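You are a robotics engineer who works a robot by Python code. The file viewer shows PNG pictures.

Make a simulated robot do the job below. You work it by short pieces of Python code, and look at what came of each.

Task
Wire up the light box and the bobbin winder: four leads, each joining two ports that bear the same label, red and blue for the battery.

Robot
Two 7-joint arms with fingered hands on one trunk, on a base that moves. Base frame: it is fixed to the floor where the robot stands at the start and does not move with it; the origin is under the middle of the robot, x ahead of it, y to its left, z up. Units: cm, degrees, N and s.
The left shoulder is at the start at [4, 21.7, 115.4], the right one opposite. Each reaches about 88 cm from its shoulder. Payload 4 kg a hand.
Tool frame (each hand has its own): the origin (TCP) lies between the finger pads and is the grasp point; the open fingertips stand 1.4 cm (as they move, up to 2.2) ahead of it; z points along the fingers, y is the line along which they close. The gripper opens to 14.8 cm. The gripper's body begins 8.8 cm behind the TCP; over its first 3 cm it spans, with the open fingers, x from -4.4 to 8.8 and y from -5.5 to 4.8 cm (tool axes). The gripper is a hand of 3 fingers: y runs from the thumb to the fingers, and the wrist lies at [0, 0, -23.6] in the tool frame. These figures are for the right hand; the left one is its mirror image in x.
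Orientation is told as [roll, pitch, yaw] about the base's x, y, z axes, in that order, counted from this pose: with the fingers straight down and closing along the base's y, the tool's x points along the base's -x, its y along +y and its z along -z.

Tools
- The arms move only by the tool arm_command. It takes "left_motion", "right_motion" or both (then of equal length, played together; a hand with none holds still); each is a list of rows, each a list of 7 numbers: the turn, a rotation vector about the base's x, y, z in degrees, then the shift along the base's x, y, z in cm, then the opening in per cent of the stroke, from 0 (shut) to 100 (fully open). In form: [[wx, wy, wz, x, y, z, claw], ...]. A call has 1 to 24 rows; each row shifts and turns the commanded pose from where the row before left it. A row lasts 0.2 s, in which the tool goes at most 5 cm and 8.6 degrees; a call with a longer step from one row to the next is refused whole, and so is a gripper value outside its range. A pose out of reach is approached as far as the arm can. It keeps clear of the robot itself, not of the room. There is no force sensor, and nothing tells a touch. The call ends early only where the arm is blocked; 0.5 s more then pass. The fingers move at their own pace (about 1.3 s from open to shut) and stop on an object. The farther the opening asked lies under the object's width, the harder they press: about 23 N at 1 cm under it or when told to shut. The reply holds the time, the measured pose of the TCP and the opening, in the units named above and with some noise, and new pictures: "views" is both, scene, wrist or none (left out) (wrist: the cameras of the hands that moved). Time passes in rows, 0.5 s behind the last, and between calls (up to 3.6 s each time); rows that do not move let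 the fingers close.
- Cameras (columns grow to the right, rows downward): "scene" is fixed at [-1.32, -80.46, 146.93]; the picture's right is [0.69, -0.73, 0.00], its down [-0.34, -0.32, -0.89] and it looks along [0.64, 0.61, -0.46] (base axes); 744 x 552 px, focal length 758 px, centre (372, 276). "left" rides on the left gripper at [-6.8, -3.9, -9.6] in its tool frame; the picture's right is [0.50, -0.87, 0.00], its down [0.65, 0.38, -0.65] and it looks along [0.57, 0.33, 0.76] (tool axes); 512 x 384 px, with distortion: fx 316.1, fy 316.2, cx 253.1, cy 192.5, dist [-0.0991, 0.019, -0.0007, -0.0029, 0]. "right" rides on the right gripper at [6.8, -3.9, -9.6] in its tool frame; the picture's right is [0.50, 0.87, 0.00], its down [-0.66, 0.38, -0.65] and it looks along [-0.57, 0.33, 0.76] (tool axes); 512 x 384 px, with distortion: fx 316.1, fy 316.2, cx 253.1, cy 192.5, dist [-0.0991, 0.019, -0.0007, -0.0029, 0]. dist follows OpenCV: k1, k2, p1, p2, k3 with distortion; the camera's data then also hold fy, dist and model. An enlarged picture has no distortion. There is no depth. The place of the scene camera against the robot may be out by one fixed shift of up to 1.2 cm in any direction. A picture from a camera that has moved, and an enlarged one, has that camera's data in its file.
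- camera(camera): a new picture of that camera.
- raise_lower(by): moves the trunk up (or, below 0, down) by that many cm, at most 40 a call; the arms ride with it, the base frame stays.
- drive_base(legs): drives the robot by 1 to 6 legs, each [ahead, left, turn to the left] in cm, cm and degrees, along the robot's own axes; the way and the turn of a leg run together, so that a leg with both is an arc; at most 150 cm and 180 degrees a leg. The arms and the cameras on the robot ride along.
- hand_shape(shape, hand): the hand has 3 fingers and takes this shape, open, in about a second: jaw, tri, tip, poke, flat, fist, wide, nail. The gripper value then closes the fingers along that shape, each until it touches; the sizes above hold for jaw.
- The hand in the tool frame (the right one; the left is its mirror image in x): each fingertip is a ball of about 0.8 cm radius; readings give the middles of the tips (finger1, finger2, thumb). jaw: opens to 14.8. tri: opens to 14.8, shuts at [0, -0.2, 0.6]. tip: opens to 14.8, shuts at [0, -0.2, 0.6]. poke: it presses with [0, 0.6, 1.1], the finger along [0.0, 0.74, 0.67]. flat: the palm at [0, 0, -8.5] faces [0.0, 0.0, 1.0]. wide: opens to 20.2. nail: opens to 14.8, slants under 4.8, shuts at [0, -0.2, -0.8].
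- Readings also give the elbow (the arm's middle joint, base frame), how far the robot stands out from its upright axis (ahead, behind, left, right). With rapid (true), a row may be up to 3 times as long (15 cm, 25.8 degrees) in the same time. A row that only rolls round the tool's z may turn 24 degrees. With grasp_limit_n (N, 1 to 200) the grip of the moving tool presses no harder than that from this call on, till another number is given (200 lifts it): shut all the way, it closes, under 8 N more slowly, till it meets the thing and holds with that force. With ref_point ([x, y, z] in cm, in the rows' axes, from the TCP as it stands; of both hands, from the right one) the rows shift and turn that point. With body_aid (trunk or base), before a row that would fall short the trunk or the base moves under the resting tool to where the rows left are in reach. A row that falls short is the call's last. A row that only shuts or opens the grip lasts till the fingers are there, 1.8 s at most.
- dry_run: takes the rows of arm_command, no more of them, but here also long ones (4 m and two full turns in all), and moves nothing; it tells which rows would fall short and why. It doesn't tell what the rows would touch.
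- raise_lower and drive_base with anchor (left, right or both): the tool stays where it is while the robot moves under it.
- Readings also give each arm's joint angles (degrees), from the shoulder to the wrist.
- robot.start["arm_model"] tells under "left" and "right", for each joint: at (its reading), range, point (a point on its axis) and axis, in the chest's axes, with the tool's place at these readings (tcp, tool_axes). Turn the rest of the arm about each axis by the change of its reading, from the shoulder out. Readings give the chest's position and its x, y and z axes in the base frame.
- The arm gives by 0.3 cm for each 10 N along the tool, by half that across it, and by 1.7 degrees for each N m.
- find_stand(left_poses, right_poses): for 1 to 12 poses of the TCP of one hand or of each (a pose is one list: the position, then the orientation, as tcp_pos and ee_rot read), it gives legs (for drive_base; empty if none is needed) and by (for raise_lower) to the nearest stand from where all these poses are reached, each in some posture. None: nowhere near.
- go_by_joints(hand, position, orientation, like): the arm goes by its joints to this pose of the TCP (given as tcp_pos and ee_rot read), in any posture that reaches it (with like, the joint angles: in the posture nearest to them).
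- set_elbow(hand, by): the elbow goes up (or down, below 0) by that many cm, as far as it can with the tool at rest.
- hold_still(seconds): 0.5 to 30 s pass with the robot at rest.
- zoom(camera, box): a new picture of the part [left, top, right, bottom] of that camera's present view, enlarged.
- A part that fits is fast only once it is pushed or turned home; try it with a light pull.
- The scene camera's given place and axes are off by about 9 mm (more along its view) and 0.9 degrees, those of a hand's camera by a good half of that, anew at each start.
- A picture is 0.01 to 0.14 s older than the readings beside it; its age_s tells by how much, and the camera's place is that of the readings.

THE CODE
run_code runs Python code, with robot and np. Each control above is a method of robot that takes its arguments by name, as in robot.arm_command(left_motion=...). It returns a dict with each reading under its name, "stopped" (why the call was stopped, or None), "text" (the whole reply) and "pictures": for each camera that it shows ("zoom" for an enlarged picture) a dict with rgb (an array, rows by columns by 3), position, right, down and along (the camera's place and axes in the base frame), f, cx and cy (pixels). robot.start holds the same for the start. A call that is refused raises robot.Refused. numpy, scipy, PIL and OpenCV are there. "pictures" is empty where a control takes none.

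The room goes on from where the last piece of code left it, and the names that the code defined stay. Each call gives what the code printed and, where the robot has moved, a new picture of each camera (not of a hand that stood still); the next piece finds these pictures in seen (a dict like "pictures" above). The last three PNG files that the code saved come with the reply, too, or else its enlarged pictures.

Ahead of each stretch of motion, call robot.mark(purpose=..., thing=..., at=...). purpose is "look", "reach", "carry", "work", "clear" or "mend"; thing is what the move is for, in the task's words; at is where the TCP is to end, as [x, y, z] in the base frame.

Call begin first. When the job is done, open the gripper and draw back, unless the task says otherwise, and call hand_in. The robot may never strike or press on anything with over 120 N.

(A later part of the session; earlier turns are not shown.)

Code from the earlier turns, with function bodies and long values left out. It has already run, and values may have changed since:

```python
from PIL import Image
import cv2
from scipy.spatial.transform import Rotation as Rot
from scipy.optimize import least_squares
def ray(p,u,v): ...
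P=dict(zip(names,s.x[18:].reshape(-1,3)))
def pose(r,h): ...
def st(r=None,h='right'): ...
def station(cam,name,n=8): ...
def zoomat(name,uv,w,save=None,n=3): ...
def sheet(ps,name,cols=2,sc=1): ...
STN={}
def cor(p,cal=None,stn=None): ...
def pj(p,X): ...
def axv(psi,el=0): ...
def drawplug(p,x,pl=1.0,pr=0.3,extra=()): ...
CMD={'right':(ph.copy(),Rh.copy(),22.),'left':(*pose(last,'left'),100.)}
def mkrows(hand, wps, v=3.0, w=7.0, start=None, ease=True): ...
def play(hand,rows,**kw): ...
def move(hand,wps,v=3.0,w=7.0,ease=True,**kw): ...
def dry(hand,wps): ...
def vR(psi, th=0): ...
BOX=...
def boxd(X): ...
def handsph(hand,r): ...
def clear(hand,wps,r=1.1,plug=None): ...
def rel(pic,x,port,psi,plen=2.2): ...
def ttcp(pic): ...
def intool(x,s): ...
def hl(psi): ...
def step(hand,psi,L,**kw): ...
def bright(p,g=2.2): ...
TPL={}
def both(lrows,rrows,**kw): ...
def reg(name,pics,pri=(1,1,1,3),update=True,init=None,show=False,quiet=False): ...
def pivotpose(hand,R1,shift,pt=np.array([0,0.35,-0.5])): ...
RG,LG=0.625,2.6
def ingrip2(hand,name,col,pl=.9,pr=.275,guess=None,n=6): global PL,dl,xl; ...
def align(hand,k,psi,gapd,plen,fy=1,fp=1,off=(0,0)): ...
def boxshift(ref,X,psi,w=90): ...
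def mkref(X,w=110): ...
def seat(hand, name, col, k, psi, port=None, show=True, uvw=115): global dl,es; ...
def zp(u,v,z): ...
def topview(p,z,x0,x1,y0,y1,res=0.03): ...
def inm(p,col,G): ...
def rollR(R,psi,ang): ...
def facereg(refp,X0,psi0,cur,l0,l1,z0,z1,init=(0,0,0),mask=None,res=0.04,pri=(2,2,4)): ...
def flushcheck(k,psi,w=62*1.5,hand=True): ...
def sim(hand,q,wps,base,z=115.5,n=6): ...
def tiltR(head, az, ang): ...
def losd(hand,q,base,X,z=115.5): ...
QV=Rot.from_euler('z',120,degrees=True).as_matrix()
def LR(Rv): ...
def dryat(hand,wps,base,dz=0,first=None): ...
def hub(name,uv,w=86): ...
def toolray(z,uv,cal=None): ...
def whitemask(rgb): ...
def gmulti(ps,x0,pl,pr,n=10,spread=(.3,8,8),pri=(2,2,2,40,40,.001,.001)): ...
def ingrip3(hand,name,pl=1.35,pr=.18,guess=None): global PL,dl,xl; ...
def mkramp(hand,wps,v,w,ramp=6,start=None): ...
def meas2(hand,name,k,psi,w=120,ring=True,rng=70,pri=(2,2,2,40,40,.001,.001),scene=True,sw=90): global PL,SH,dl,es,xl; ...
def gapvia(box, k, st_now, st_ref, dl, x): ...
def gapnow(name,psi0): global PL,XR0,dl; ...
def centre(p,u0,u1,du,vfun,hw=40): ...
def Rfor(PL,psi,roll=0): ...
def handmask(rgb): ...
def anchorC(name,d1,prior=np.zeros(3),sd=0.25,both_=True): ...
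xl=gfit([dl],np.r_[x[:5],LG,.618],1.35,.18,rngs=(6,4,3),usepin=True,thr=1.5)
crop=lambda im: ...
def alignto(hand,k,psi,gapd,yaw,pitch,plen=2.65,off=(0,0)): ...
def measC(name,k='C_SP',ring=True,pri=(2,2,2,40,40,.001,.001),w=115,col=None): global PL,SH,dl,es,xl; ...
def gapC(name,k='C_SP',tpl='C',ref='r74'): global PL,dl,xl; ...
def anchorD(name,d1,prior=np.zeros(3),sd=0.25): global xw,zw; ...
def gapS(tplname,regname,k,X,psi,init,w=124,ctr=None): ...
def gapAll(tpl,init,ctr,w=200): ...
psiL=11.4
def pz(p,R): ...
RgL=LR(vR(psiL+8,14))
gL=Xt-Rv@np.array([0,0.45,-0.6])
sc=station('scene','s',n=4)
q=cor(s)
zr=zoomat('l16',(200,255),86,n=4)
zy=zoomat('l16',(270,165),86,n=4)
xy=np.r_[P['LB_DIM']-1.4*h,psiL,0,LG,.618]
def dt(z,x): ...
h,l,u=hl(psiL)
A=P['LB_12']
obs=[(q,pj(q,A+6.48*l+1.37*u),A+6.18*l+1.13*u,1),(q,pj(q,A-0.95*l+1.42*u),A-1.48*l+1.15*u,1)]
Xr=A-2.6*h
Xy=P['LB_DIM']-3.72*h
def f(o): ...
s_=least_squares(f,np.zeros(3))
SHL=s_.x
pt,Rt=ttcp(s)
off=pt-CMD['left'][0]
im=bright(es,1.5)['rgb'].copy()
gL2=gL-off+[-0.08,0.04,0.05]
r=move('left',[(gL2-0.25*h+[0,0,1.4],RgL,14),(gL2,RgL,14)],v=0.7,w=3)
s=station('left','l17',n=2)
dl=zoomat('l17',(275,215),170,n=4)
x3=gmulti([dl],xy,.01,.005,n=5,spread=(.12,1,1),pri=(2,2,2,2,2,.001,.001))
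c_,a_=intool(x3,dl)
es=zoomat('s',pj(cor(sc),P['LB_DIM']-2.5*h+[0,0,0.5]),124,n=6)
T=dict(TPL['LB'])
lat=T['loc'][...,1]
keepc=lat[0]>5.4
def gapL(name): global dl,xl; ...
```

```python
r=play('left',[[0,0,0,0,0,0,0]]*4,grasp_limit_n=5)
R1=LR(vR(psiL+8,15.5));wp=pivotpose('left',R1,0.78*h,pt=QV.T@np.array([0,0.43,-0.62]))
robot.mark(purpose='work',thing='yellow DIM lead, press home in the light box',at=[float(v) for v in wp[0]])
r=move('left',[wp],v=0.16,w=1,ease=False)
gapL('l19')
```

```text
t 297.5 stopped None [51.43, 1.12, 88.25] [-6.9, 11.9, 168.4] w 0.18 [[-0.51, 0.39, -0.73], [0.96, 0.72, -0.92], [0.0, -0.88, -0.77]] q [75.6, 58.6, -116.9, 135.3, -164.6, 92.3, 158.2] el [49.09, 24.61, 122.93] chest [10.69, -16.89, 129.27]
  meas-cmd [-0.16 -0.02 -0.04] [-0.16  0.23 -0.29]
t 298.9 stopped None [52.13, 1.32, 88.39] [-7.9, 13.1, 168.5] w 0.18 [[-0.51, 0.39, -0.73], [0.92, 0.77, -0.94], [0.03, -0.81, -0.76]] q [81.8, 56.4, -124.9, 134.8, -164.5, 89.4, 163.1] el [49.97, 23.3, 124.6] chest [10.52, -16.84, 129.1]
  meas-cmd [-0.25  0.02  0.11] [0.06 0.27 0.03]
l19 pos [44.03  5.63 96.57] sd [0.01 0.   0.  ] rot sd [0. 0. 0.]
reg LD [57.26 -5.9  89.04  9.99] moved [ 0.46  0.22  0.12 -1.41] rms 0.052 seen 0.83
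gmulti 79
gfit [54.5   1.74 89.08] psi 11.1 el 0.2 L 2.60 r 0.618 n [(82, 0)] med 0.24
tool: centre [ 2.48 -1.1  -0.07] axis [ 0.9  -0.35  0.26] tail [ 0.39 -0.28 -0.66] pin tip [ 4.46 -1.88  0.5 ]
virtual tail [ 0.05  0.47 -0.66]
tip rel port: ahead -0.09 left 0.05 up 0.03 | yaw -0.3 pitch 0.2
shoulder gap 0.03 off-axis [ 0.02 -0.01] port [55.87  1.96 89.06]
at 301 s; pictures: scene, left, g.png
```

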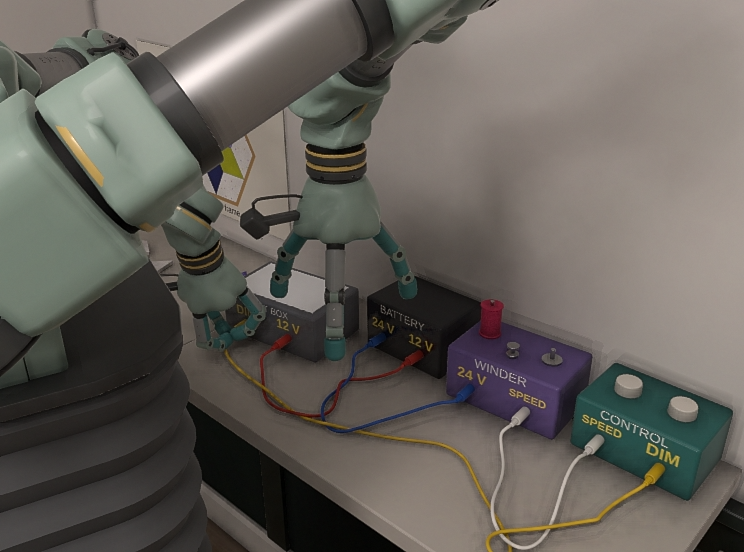

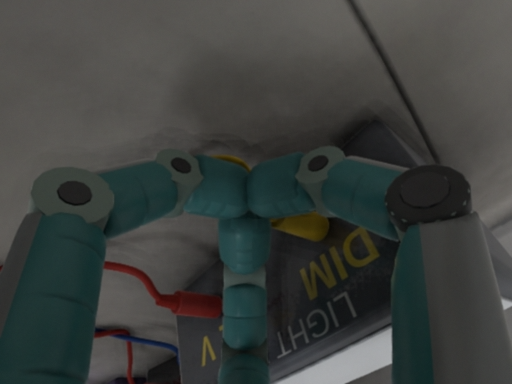

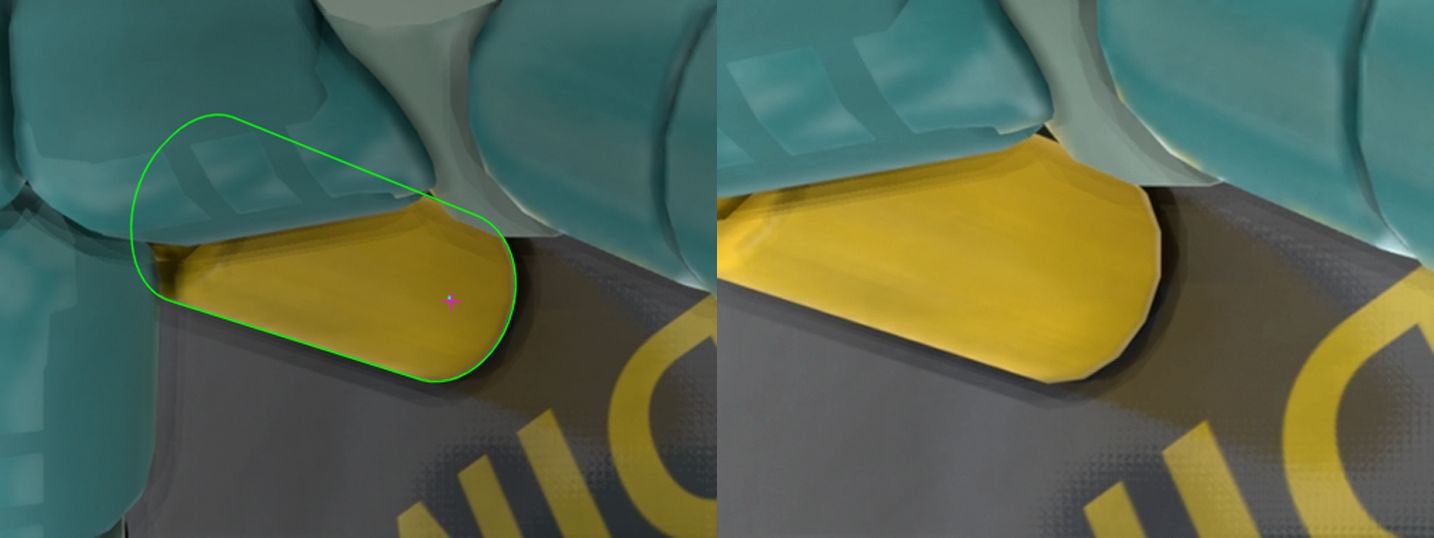

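```python
sc=station('scene','s',n=4)
zz=zoomat('s',pj(cor(sc),np.array([57,-4,90])),124,n=6)
T=dict(TPL['LB']);lat=T['loc'][...,1];keepc=lat[0]<3.5
for k in('m','loc','near','rgb'):T[k]=np.ascontiguousarray(T[k][:,keepc])
T['ports']={'LB_12':np.zeros(3)};TPL['L12']=T
xb,ob=reg('L12',[zz],update=False,pri=(1,1,.02,1),init=[57.2,-5.8,88.92,10.2])
psiL=10.2;h,l,u=hl(psiL);P['LB_12']=xb[:3].copy();P['LB_DIM']=P['LB_12']+7.98*l;BOX['LB']=(P['LB_12'][:2],psiL,-4.4,12.4,11.0,93.6);TPL['LD']['pose']=np.r_[P['LB_12'],psiL];print(P['LB_DIM'])
SL=handsph('left',1.1);pl_,Rl_,_=CMD['left'];XL=pl_+0.8*h+SL[:,:3]@Rl_.T
for (a_,b_,hd,az,ang) in((6.5,2.5,95,215,8),(6.5,2.5,95,240,14),(6.5,1.0,95,240,10),(5.5,0,95,240,8),(7,2.5,110,250,20),(6,-1,95,250,6)):
    tp=P['LB_12']+a_*h+b_*l;tp[2]=93.8;Rs=tiltR(hd,az,ang);S=handsph('right',1.5);XR=tp+S[:,:3]@Rs.T
    print((a_,b_,hd,az,ang),tp,'hand gap %.1f'%(np.linalg.norm(XR[:,None]-XL[None],axis=2)-S[:,3][:,None]-SL[:,3][None]).min())
    dry('right',[((57,-15,103),tiltR(70,az,ang),30),(tp+[0,0,3],Rs,10),(tp-[0,0,.6],Rs,10)])
```

```text
s pos [ -1.32 -80.46 146.93] sd [0. 0. 0.] rot sd [0. 0. 0.]
reg L12 [57.52 -5.99 88.92  9.85] moved [ 0.72  0.13 -0.   -1.55] rms 0.026 seen 1.00
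[56.11  1.86 88.92]
(6.5, 2.5, 95, 215, 8) [63.48 -2.38 93.8 ] hand gap 1.8
right hand would fall short: row 2, 3 (row 2: joint 2 at its end (1 is at the shoulder); short by 5.6 cm and 9.0 degrees; no clear posture reaches the last pose from here; it does with the base 7.1 cm ahead and 7.1 to the left; it does with the tool turned by [11.0, -10.0, 1.0] degrees about the base axes; with body_aid the robot looks for a place from which the rows are in reach)
right fingertips at the last pose, as now bent (base frame): [[56.4, 1.0, 92.3], [70.4, 2.2, 94.1], [64.5, -10.6, 92.3]]
(6.5, 2.5, 95, 240, 14) [63.48 -2.38 93.8 ] hand gap 1.8
right hand would fall short: row 2, 3 (row 2: joint 2 at its end (1 is at the shoulder); short by 2.8 cm and 5.0 degrees; no clear posture reaches the last pose from here; it does with the base 7.1 cm ahead and 7.1 to the left; it does with the tool turned by [12.0, -10.0, -1.0] degrees about the base axes; with body_aid the robot looks for a place from which the rows are in reach)
right fingertips at the last pose, as now bent (base frame): [[56.4, 1.1, 92.7], [70.4, 2.1, 94.8], [64.6, -10.4, 91.3]]
(6.5, 1.0, 95, 240, 10) [63.74 -3.86 93.8 ] hand gap 2.0
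right hand would fall short: row 2, 3 (row 2: joint 2 at its end (1 is at the shoulder); short by 3.5 cm and 6.0 degrees; no clear posture reaches the last pose from here; it does with the base 7.1 cm ahead and 7.1 to the left; it does with the tool turned by [11.0, -10.0, 0.0] degrees about the base axes; with body_aid the robot looks for a place from which the rows are in reach)
right fingertips at the last pose, as now bent (base frame): [[56.6, -0.4, 92.8], [70.7, 0.7, 94.3], [64.8, -12.0, 91.7]]
(5.5, 0, 95, 240, 8) [62.93 -5.02 93.8 ] hand gap 1.5
right hand would fall short: row 2, 3 (row 2: joint 2 at its end (1 is at the shoulder); short by 2.8 cm and 5.0 degrees; no clear posture reaches the last pose from here; it does with the base 7.1 cm ahead and 7.1 to the left; it does with the tool turned by [11.0, -10.0, 0.0] degrees about the base axes; with body_aid the robot looks for a place from which the rows are in reach)
right fingertips at the last pose, as now bent (base frame): [[55.8, -1.6, 92.8], [69.9, -0.5, 94.0], [63.9, -13.2, 91.9]]
(7, 2.5, 110, 250, 20) [63.97 -2.29 93.8 ] hand gap 1.5
right hand would fall short: row 2, 3 (row 2: joint 2 at its end (1 is at the shoulder); short by 1.1 cm and 3.0 degrees; no clear posture reaches the last pose from here; it does with the base 7.1 cm ahead and 7.1 to the left; it does with the tool turned by [14.0, -6.0, 0.0] degrees about the base axes; with body_aid the robot looks for a place from which the rows are in reach)
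right fingertips at the last pose, as now bent (base frame): [[56.2, -0.7, 92.4], [69.4, 3.6, 95.6], [67.2, -9.6, 90.7]]
(6, -1, 95, 250, 6) [63.6  -5.91 93.8 ] hand gap 2.5
right hand would fall short: row 2, 3 (row 2: joint 2 at its end (1 is at the shoulder); short by 3.6 cm and 7.0 degrees; no clear posture reaches the last pose from here; it does with the base 7.1 cm ahead and 7.1 to the left; it does with the tool turned by [11.0, -10.0, -1.0] degrees about the base axes; with body_aid the robot looks for a place from which the rows are in reach)
right fingertips at the last pose, as now bent (base frame): [[56.4, -2.5, 92.9], [70.6, -1.3, 93.7], [64.5, -14.1, 92.1]]
at 302 s; pictures: scene, 1946_zoom.png, 1947_zoom.png, 1948_zoom.png
```

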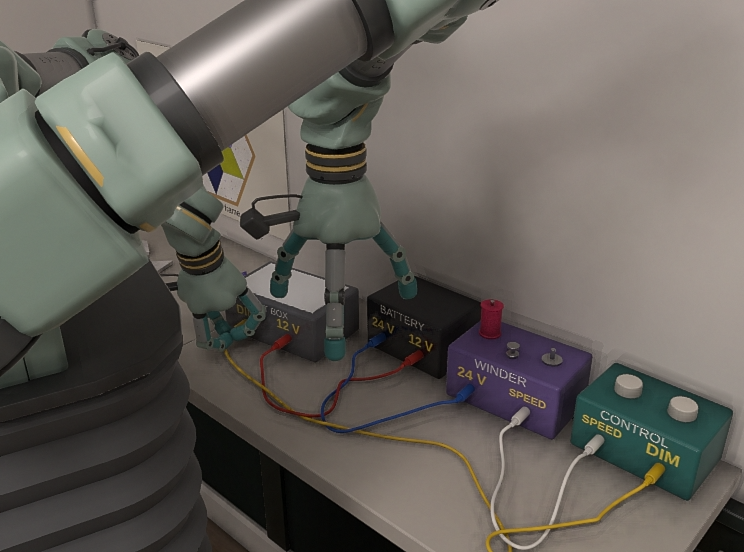

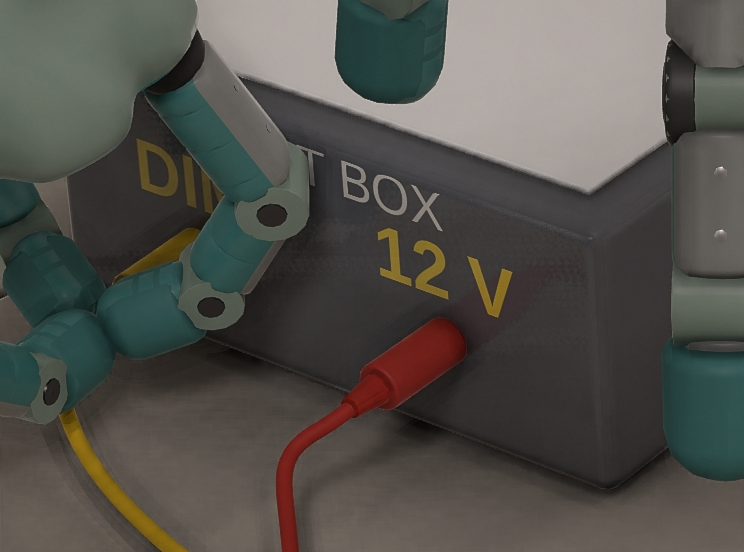

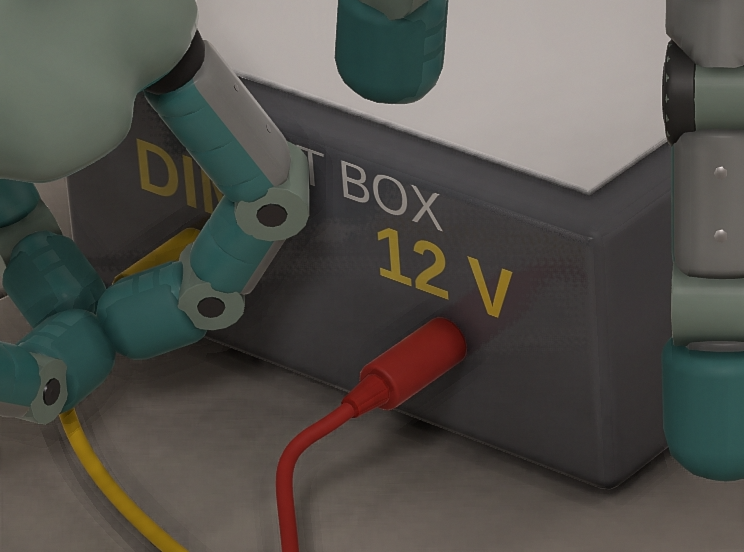

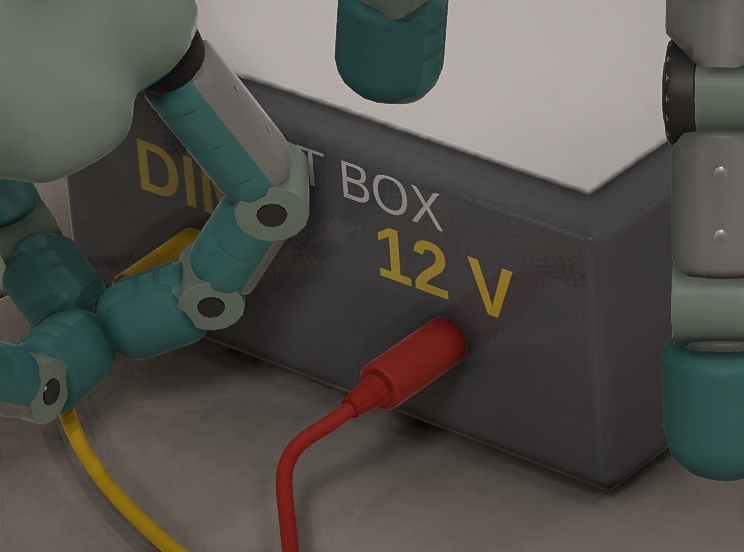

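```python
def lowest(Rs,r_=1.0):
    S=handsph('right',r_);X=S[:,:3]@Rs.T;z=X[:,2]-S[:,3];j=z.argmin();return X[j],z[j],j
for (a_,b_,hd,az,ang) in((6.0,4,118,238,26),(6.0,4,118,238,32),(6.0,3,125,245,30),(6.5,4.5,110,230,32)):
    Rs=tiltR(hd,az,ang);X,zl,j=lowest(Rs);tp=P['LB_12']+a_*h+b_*l;tp[2]=93.6-zl;S=handsph('right',1.0);XR=tp+S[:,:3]@Rs.T
    print((a_,b_,hd,az,ang),tp,j,'hand gap %.1f'%(np.linalg.norm(XR[:,None]-XL[None],axis=2)-S[:,3][:,None]-SL[:,3][None]).min())
    dry('right',[((58,-16,104),tiltR(85,az,ang*.7),15),(tp+[0,-1,3.5],Rs,0),(tp-[0,0,.8],Rs,0)])
```

```text
(6.0, 4, 118, 238, 26) [62.72 -0.99 94.44] 14 hand gap 0.3
every row is in reach
right fingertips at the last pose, as now bent (base frame): [[55.1, -0.2, 91.6], [67.0, 5.3, 97.1], [67.1, -7.8, 91.6]]
(6.0, 4, 118, 238, 32) [62.72 -0.99 94.65] 14 hand gap 0.0
every row is in reach
right fingertips at the last pose, as now bent (base frame): [[55.2, 0.0, 91.4], [66.8, 5.0, 98.0], [67.3, -7.6, 91.4]]
(6.0, 3, 125, 245, 30) [62.9  -1.98 94.58] 14 hand gap 1.0
every row is in reach
right fingertips at the last pose, as now bent (base frame): [[55.3, -2.0, 91.5], [66.2, 4.5, 97.7], [68.2, -8.1, 91.5]]
(6.5, 4.5, 110, 230, 32) [63.12 -0.41 94.65] 14 hand gap 0.6
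every row is in reach
right fingertips at the last pose, as now bent (base frame): [[55.9, 1.6, 91.4], [68.0, 5.0, 98.0], [66.7, -7.5, 91.4]]
at 302 s; pictures: scene
```

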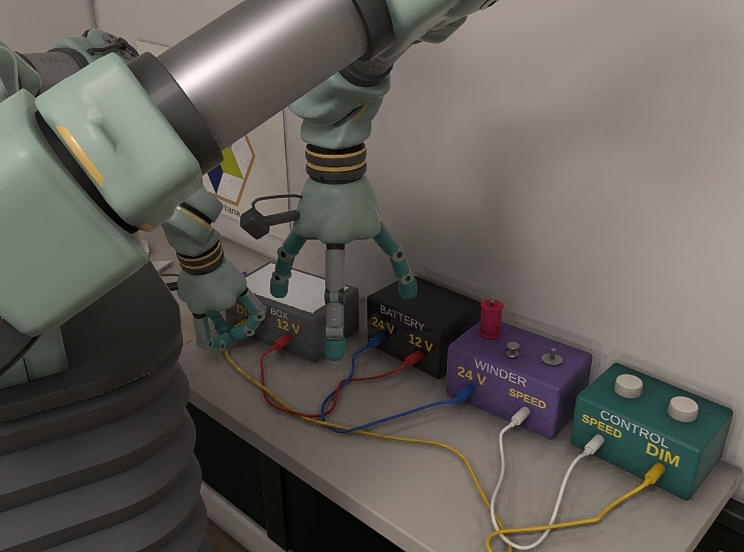

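```python
for (a_,b_,hd,az,ang) in((8,3.5,120,240,28),(8,3.5,125,245,30),(8.3,4.2,122,242,31)):
    Rs=tiltR(hd,az,ang);X,zl,j=lowest(Rs);tp=P['LB_12']+a_*h+b_*l;tp[2]=93.6-zl;S=handsph('right',1.0);XR=tp+S[:,:3]@Rs.T
    D=(np.linalg.norm(XR[:,None]-XL[None],axis=2)-S[:,3][:,None]-SL[:,3][None]);kn=[(XR[i]-P['LB_12'])@np.c_[h,l] for i in(2,14)]
    print((a_,b_,hd,az,ang),tp,j,'hand gap %.1f'%D.min(),np.unravel_index(D.argmin(),D.shape),kn,(XR[:,2]-S[:,3]).round(1))
    wr=[((57,-18,105),tiltR(80,az,ang*.6),8),(tp+[0,-4,5.5],tiltR(hd-8,az,ang),0),(tp+[0,0,1.2],Rs,0)]
    rows=mkrows('right',wr,v=1,w=3,ease=False);p,R,_=CMD['right'];mn=99
    for x_ in rows:
        p=p+x_[3:6];R=Rot.from_rotvec(np.radians(x_[:3])).as_matrix()@R;XR=p+S[:,:3]@R.T;mn=min(mn,(np.linalg.norm(XR[:,None]-XL[None],axis=2)-S[:,3][:,None]-SL[:,3][None]).min())
    print('path gap',mn);clear('right',wr,r=1.0);dry('right',wr+[(tp-[0,0,.9],Rs,0)])
```

```text
(8, 3.5, 120, 240, 28) [64.78 -1.13 94.51] 14 hand gap 2.0 (np.int64(4), np.int64(11)) [array([4.73, 3.75]), array([8.79, 0.32])] [ 93.9  93.9  93.8  94.9  95.9  98.4  94.6  95.3  96.   97.8  99.7 101.6  93.7  93.7  93.6  94.7  95.7  98.2  97.7  99.8 106.  109.7]
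path gap 2.596798950781107
{'LB': (1.2, 14, 1.0)}
every row is in reach
right fingertips at the last pose, as now bent (base frame): [[57.2, -0.6, 91.4], [68.8, 5.2, 97.3], [69.5, -7.7, 91.4]]
(8, 3.5, 125, 245, 30) [64.78 -1.13 94.58] 14 hand gap 2.2 (np.int64(4), np.int64(11)) [array([4.72, 3.46]), array([9.06, 0.39])] [ 94.   93.9  93.8  94.8  95.8  98.2  94.7  95.4  96.1  98.   99.8 101.6  93.8  93.7  93.6  94.6  95.6  98.   97.3  99.6 105.8 109.4]
path gap 2.7269197989478435
{'LB': (1.2, 14, 1.0)}
every row is in reach
right fingertips at the last pose, as now bent (base frame): [[57.2, -1.2, 91.4], [68.1, 5.4, 97.6], [70.0, -7.2, 91.4]]
(8.3, 4.2, 122, 242, 31) [64.95 -0.39 94.61] 14 hand gap 2.1 (np.int64(4), np.int64(11)) [array([5.01, 4.32]), array([9.19, 1.04])] [ 94.   93.9  93.8  94.8  95.8  98.2  94.8  95.5  96.2  98.   99.9 101.7  93.8  93.7  93.6  94.6  95.6  98.   97.2  99.6 105.7 109.2]
path gap 2.644025291698216
{'LB': (1.2, 14, 1.0)}
every row is in reach
right fingertips at the last pose, as now bent (base frame): [[57.4, 0.0, 91.4], [68.6, 5.9, 97.8], [69.9, -6.7, 91.3]]
at 302 s; pictures: scene
```

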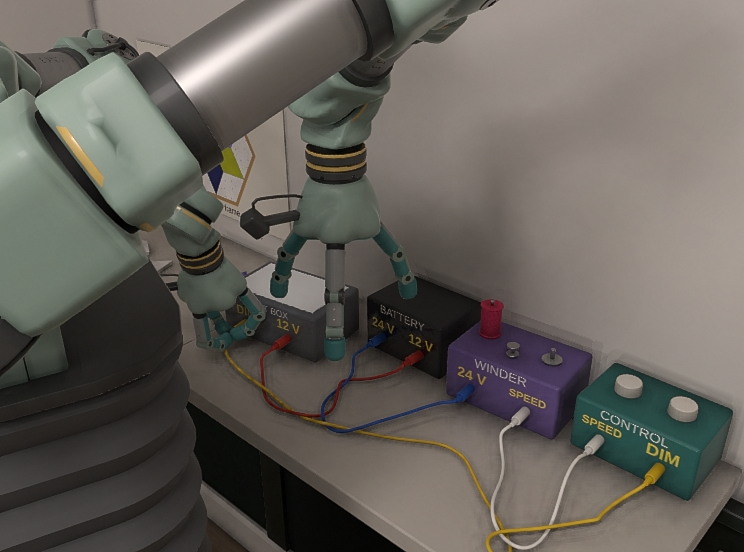

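```python
a_,b_,hd,az,ang=8.1,4.0,122,242,30
Rs=tiltR(hd,az,ang);X,zl,j=lowest(Rs);tp=P['LB_12']+a_*h+b_*l;tp[2]=93.6-zl;tp=tp-[0.15,-0.1,0]
wr=[((57,-18,105),tiltR(80,az,ang*.6),8),(tp+[0,-4,5.5],tiltR(hd-8,az,ang),0),(tp+[0,-0.5,1.8],Rs,0),(tp+[0,0,0.3],Rs,0)]
robot.mark(purpose='reach',thing='light box, to steady it',at=[float(v) for v in tp])
r=play('right',mkramp('right',wr,v=2.4,w=6.5,ramp=4),grasp_limit_n=20)
sc=station('scene','s',n=2)
es=zoomat('s',pj(cor(sc),tp+[-3,0,0]),200,n=3);s=station('right','r97',n=2)
sheet([bright(es,1.4)['rgb'],bright(s,1.1)['rgb']],'g',cols=2,sc=1.3);st(r,'left')
```

```text
t 306.8 stopped None [64.79, -0.55, 95.09] [16.5, -25.5, 27.9] w 0.0 [[0.51, 0.26, -0.67], [-0.48, 0.27, -0.77], [-0.07, -0.67, -0.79]] q [77.1, -21.6, -99.8, 54.3, 99.7, -57.1, -47.5] el [42.42, -33.02, 121.44] chest [10.71, -16.74, 129.27]
  meas-cmd [ 0.15 -0.03  0.21] [ 0.24  0.31 -0.24]
s pos [ -1.32 -80.46 146.93] sd [0. 0. 0.] rot sd [0. 0. 0.]
r97 pos [ 59.29 -10.9   99.39] sd [0. 0. 0.] rot sd [0. 0. 0.]
t 306.8 stopped None [52.29, 1.11, 88.29] [-7.9, 13.2, 168.5] w 0.17 [[-0.51, 0.39, -0.73], [0.92, 0.77, -0.94], [0.03, -0.81, -0.76]] q [81.9, 56.1, -124.9, 134.8, -164.6, 89.6, 163.3] el [50.16, 23.32, 124.31] chest [10.71, -16.74, 129.27]
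at 307 s; pictures: scene, right, g.png
```

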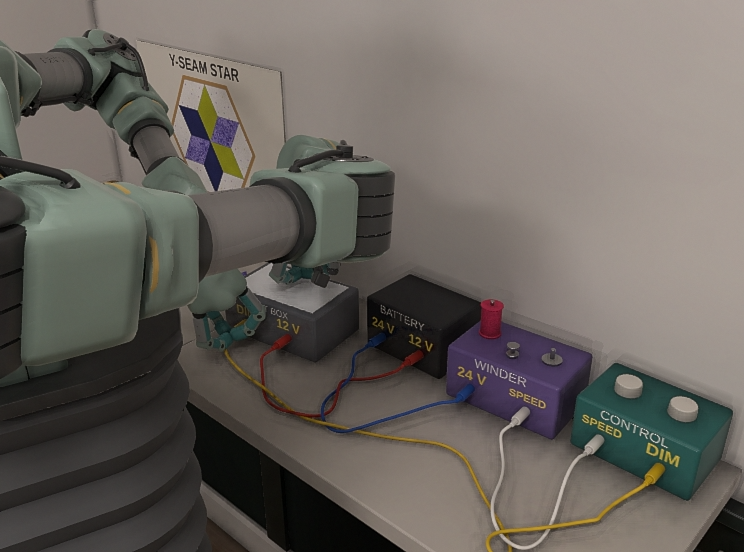

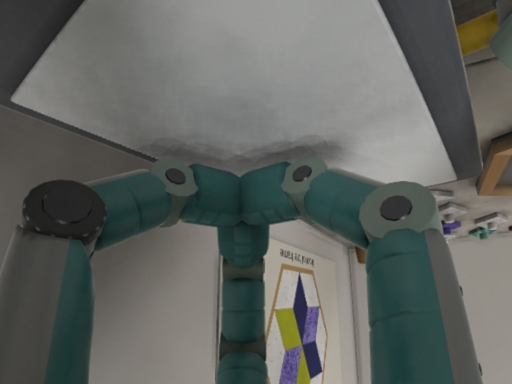

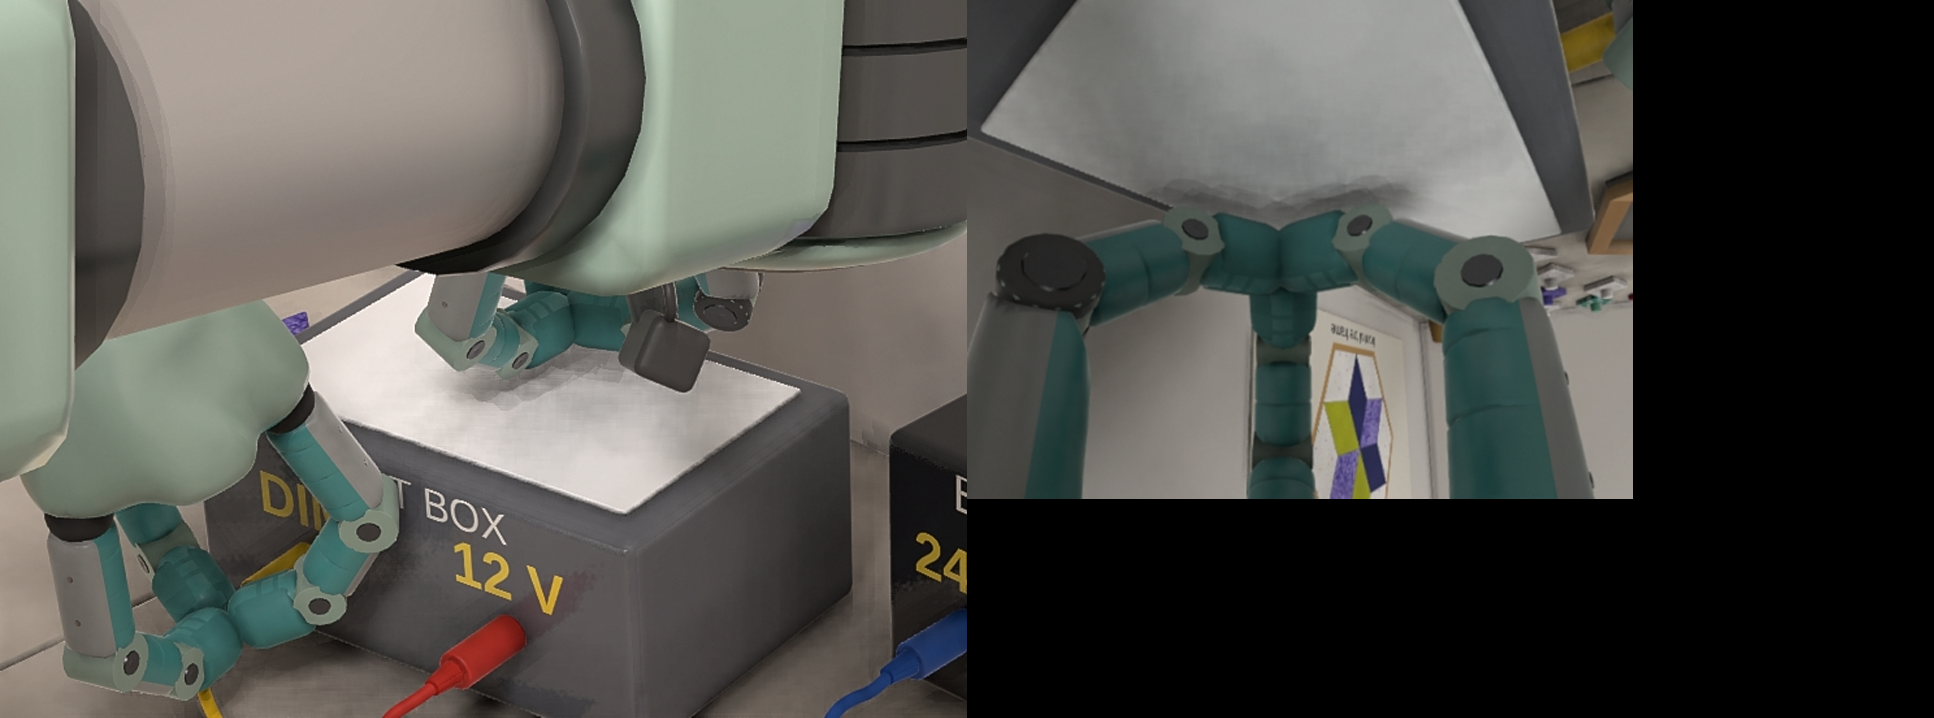

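```python
robot.mark(purpose='work',thing='light box, hold it steady',at=[float(v) for v in CMD['right'][0]-[0,0,1.2]])
r=step('right',psiL,[(0,0,-.3),(0,0,-.3),(0,0,-.3),(0,0,-.3)])
es=zoomat('s',pj(cor(sc),tp+[-3,0,0]),160,n=3);s=station('right','r98',n=2)
sheet([bright(es,1.2)['rgb'],bright(s,1.1)['rgb']],'g',cols=2,sc=1.3)
```

```text
t 307.9 stopped None [64.83, -0.66, 94.08] [16.5, -25.5, 27.9] w 0.0 [[0.51, 0.26, -0.67], [-0.48, 0.27, -0.77], [-0.07, -0.67, -0.79]] q [75.9, -21.9, -99.9, 53.0, 99.2, -56.6, -48.7] el [42.17, -33.11, 120.72] chest [10.68, -16.77, 129.28]
  meas-cmd [ 0.19 -0.14  0.4 ] [ 0.24  0.31 -0.24]
r98 pos [ 59.43 -10.8   98.57] sd [0. 0. 0.] rot sd [0. 0. 0.]
at 308 s; pictures: scene, right, g.png
```

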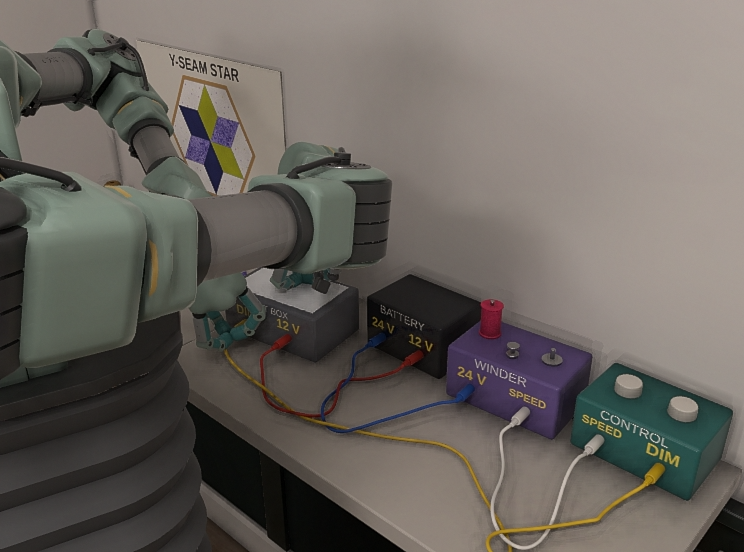

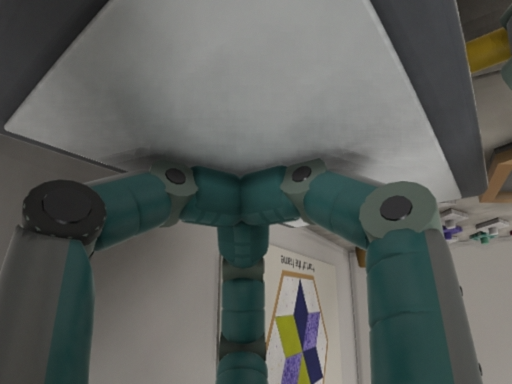

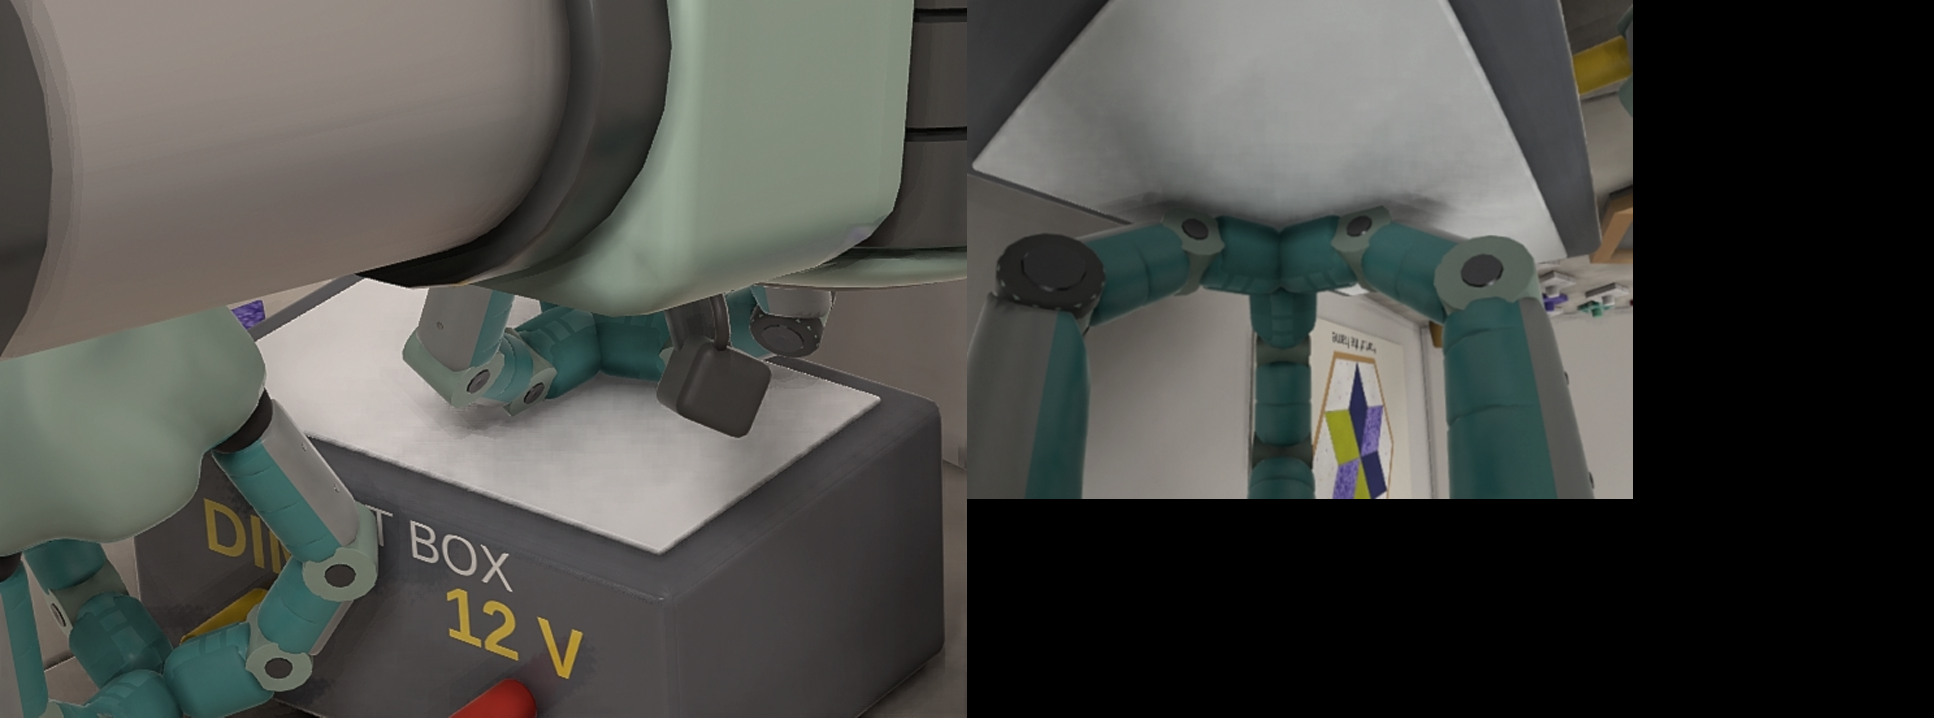

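```python
R1=LR(vR(psiL+8,17));wp=pivotpose('left',R1,0.6*h,pt=QV.T@np.array([0,0.43,-0.62]))
ll=[[0]*7]*2+mkrows('left',[wp],v=0.15,w=1,ease=False);rr=[[0,0,0,0,0,-.2,0]]*2
robot.mark(purpose='work',thing='yellow DIM lead, press home with the light box held',at=[float(v) for v in wp[0]])
r=both(ll,rr)
for hd_ in('left','right'):
    pm,Rm=pose(r,hd_);print(hd_,pm-CMD[hd_][0],np.degrees(Rot.from_matrix(Rm@CMD[hd_][1].T).as_rotvec()))
gapL('l20')
```

```text
t 309.8 stopped None [52.59, 1.25, 88.37] [-8.5, 14.6, 167.1] w 0.17 [[-0.51, 0.39, -0.73], [0.84, 0.69, -0.93], [-0.02, -0.85, -0.89]] q [91.2, 51.2, -138.8, 134.9, -164.8, 82.3, 173.3] el [52.29, 20.77, 127.44] chest [10.43, -16.81, 129.11]
t 309.8 stopped None [64.98, -0.67, 94.07] [16.6, -25.5, 27.9] w 0.0 [[0.5, 0.22, -0.79], [-0.48, 0.27, -0.77], [-0.07, -0.67, -0.79]] q [75.6, -22.3, -99.5, 51.9, 99.8, -56.9, -49.6] el [42.23, -32.58, 120.74] chest [10.43, -16.81, 129.11]
left [-0.39 -0.16  0.1 ] [-0.17  0.11 -0.03]
right [ 0.34 -0.15  0.79] [ 0.32  0.35 -0.19]
l20 pos [44.3   5.73 96.29] sd [0. 0. 0.] rot sd [0. 0. 0.]
reg LD [57.54 -6.04 88.98 10.26] moved [ 0.02 -0.05  0.06  0.06] rms 0.047 seen 0.79
gmulti 78
gfit [54.71  1.66 89.07] psi 10.0 el 0.1 L 2.60 r 0.618 n [(79, 0)] med 0.23
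tool: centre [ 2.31 -1.08 -0.1 ] axis [ 0.89 -0.35  0.29] tail [ 0.23 -0.27 -0.77] pin tip [ 4.27 -1.86  0.53]
virtual tail [ 0.11  0.34 -0.77]
tip rel port: ahead -0.11 left 0.10 up 0.08 | yaw -0.2 pitch 0.1
shoulder gap -0.03 off-axis [ 0.02 -0.02] port [56.12  1.81 89.  ]
at 310 s; pictures: scene, g.png
```

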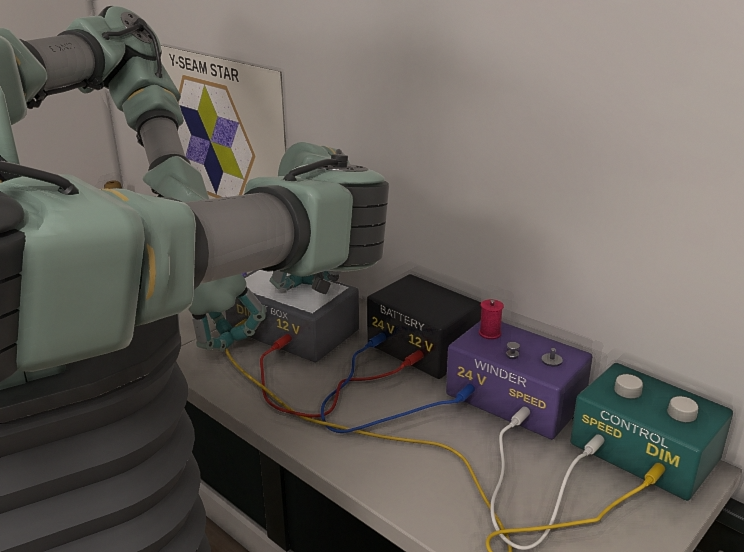

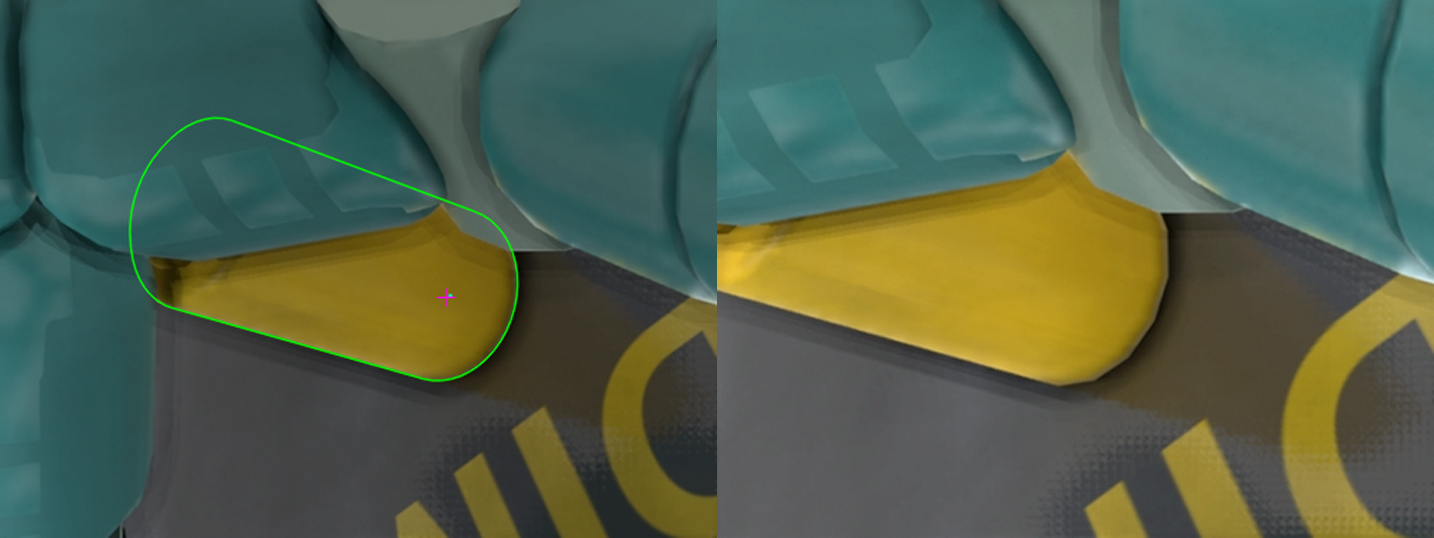

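```python
robot.mark(purpose='work',thing='yellow DIM lead, light pull to check',at=[float(v) for v in CMD['left'][0]-0.65*h])
r=step('left',psiL,[(-.25,0,0),(-.22,0,0),(-.18,0,0)])
gapL('l21')
```

```text
t 310.9 stopped None [52.4, 1.18, 88.46] [-8.4, 14.5, 167.2] w 0.12 [[-0.51, 0.39, -0.73], [0.91, 0.68, -0.9], [0.0, -0.88, -0.81]] q [91.2, 51.0, -138.6, 135.2, -164.7, 82.7, 173.4] el [52.19, 20.86, 127.29] chest [10.54, -16.83, 129.09]
  meas-cmd [ 0.06 -0.12  0.19] [-0.24  0.23  0.05]
l21 pos [44.15  5.7  96.59] sd [0. 0. 0.] rot sd [0. 0. 0.]
reg LD [57.46 -5.86 89.24 11.1 ] moved [-0.06  0.13  0.32  0.9 ] rms 0.038 seen 0.70
gmulti 79
gfit [54.74  1.71 89.24] psi 11.9 el 0.3 L 2.60 r 0.618 n [(81, 0)] med 0.04
tool: centre [ 2.47 -1.16  0.04] axis [ 0.88 -0.38  0.28] tail [ 0.41 -0.27 -0.62] pin tip [ 4.4  -2.    0.65]
virtual tail [ 0.03  0.49 -0.62]
tip rel port: ahead 0.09 left -0.01 up -0.01 | yaw 1.7 pitch 0.3
shoulder gap -0.07 off-axis [ 0. -0.] port [55.92  1.97 89.26]
at 311 s; pictures: scene, g.png
```

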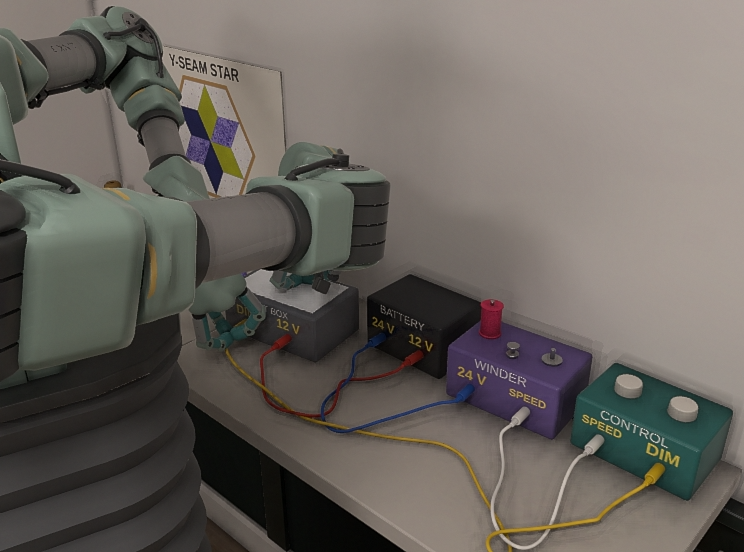

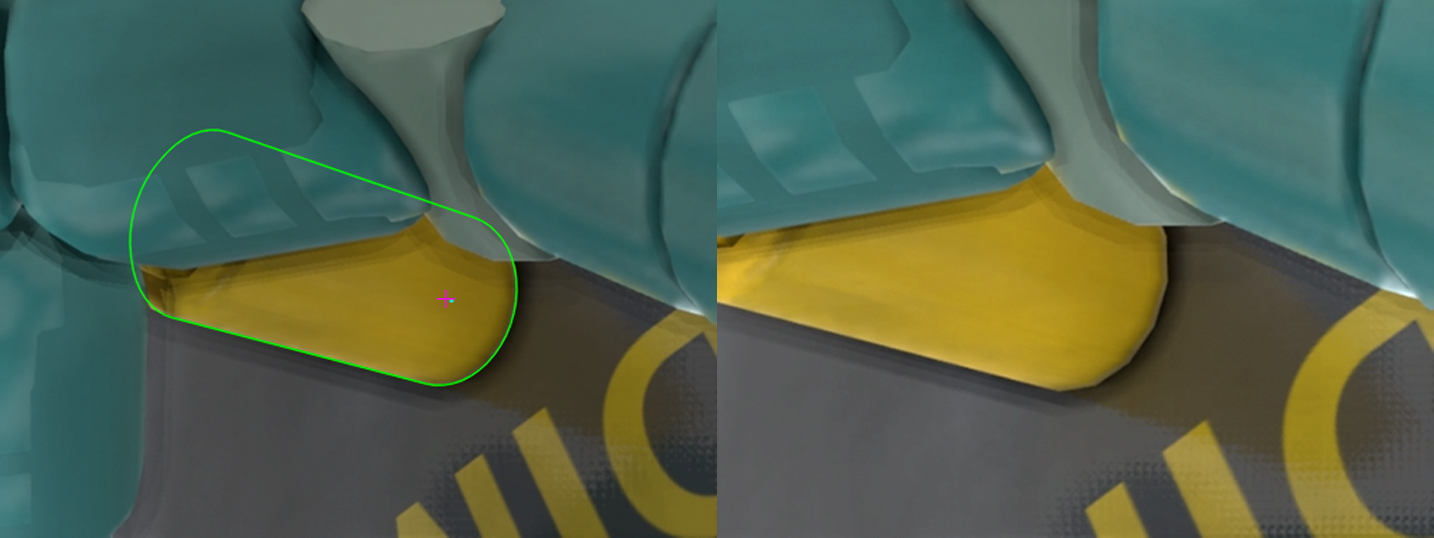

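```python
pL,RL_,_=CMD['left'];pR,RR_,_=CMD['right']
l1=[[0,0,0,*map(float,0.08*h),9],[0,0,0,*map(float,-0.2*h+0.4*u),14],[0,0,0,*map(float,-0.4*h+1.0*u),16],[0,0,0,*map(float,-0.6*h+1.5*u),17]]
pL1=pL+np.sum([x[3:6] for x in l1],0)
wl=[(pL1+[-0.8,2.5,5],LR(vR(psiL+4,10)),25),((50,10,102),LR(vR(psiL,5)),70),((50,15,106),LR(vR(10,4)),100)]
l2=mkrows('left',wl,v=1.7,w=4,start=(pL1,RL_,17))
r1=[[0]*7]*2+[[0,0,0,0,0,.4,0],[0,0,0,0,0,.9,0]];pR1=pR+[0,0,1.3]
wr=[(pR1+[-0.5,-3,4],tiltR(116,242,29),0),((57,-17,105),tiltR(95,242,16),50),((50,-28,107),vR(75,0),100)]
r2=mkrows('right',wr,v=3,w=6,start=(pR1,RR_,0))
print(len(l2),len(r2))
n=max(len(l2),len(r2));LL=l1+l2+[[0]*6+[100]]*(n-len(l2));RRr=r1+r2+[[0]*6+[100]]*(n-len(r2))
print(len(LL));print(robot.dry_run(left_motion=LL,right_motion=RRr)['text'])
clear('left',[(pL1,RL_,17)]+wl,r=2.0);clear('right',[(pR1,RR_,0)]+wr,r=1.0)
```

```text
15 14
19
every row is in reach
left fingertips at the last pose, as now bent (base frame): [[49.3, 14.7, 106.7], [50.5, 13.9, 106.9], [50.2, 15.7, 106.9]]
right fingertips at the last pose, as now bent (base frame): [[49.8, -27.8, 108.1], [50.8, -27.9, 108.0], [50.0, -28.8, 108.1]]
{'LB': (0.49, 10, 0.03)}
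{'LB': (-0.61, 14, 0.02)}
at 311 s; pictures: scene
```

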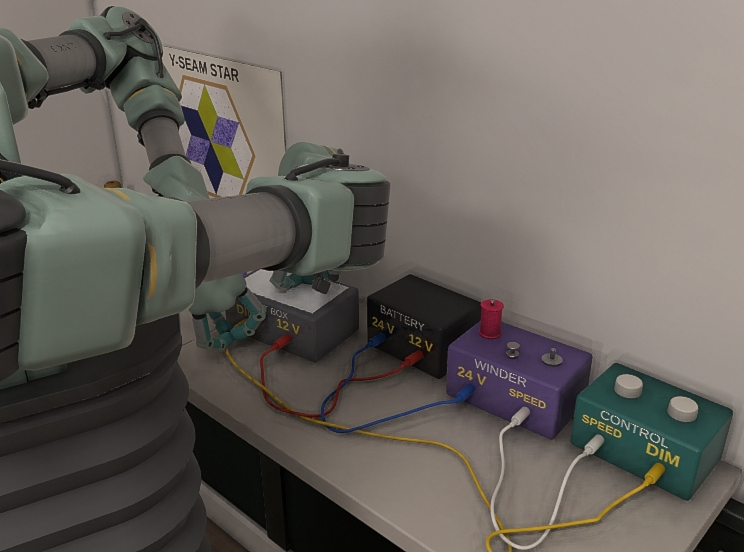

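```python
def trk(hand,rows):
    p,R,_=CMD[hand];o=[]
    for x_ in rows:
        p=p+x_[3:6];R=Rot.from_rotvec(np.radians(x_[:3])).as_matrix()@R;S=handsph(hand,0.75+x_[6]*0.075 if x_[6]<35 else 3.4);o.append((p+S[:,:3]@R.T,S[:,3]))
    return o
gp=[(np.linalg.norm(a[0][:,None]-b[0][None],axis=2)-a[1][:,None]-b[1][None]).min() for a,b in zip(trk('left',LL),trk('right',RRr))];print(np.round(gp,1))
if min(gp)>1.0:
    robot.mark(purpose='clear',thing='yellow DIM lead and light box',at=[50.0,15.0,106.0])
    r=both(LL,RRr)
    sc=station('scene','s',n=4);sl=station('left','l22',n=2);out=[]
    for X in(P['LB_DIM'],P['LB_12'],np.array([67.3,-22.8,88.9]),np.array([65.9,-32.8,88.9]),np.array([66.8,-40.7,88.9]),np.array([68.2,-53.8,88.9])):
        X=X+[0.35,0.1,0];z=zoomat('l22',pj(cor(sl),X),86,n=8);uv=np.int32(pj(cor(z),X));uv=np.clip(uv,[110,85],[402,299])
        out.append(cv2.resize(bright(z,1.6)['rgb'][uv[1]-85:uv[1]+85,uv[0]-110:uv[0]+110],None,fx=2.8,fy=2.8,interpolation=cv2.INTER_CUBIC))
    sheet(out,'g',cols=3,sc=1)
```

```text
[ 2.2  1.9  1.9  2.3  2.1  2.5  3.1  3.9  5.5  7.8 10.7 13.8 16.9 20.  23.1 26.  28.7 30.2 30.8]
t 316.5 stopped None [50.02, 15.0, 106.08] [-1.9, 3.4, 160.1] w 14.8 [[-7.11, 4.01, 0.59], [7.07, 4.1, 0.67], [-0.08, -8.13, 0.54]] q [116.2, 95.1, -113.8, 137.7, -130.3, 112.1, 94.3] el [31.67, 37.27, 128.24] chest [10.6, -16.79, 129.44]
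t 316.5 stopped None [50.31, -27.96, 107.36] [-0.2, 0.0, -15.2] w 14.78 [[7.05, 4.09, 0.58], [-7.12, 4.12, 0.65], [0.05, -8.16, 0.59]] q [113.4, 7.4, -115.9, 106.6, 128.5, -74.4, 17.7] el [38.97, -51.1, 142.73] chest [10.6, -16.79, 129.44]
s pos [ -1.32 -80.46 146.93] sd [0. 0. 0.] rot sd [0. 0. 0.]
l22 pos [ 44.31  20.75 115.34] sd [0. 0. 0.] rot sd [0. 0. 0.]
at 317 s; pictures: scene, right, left, g.png
```

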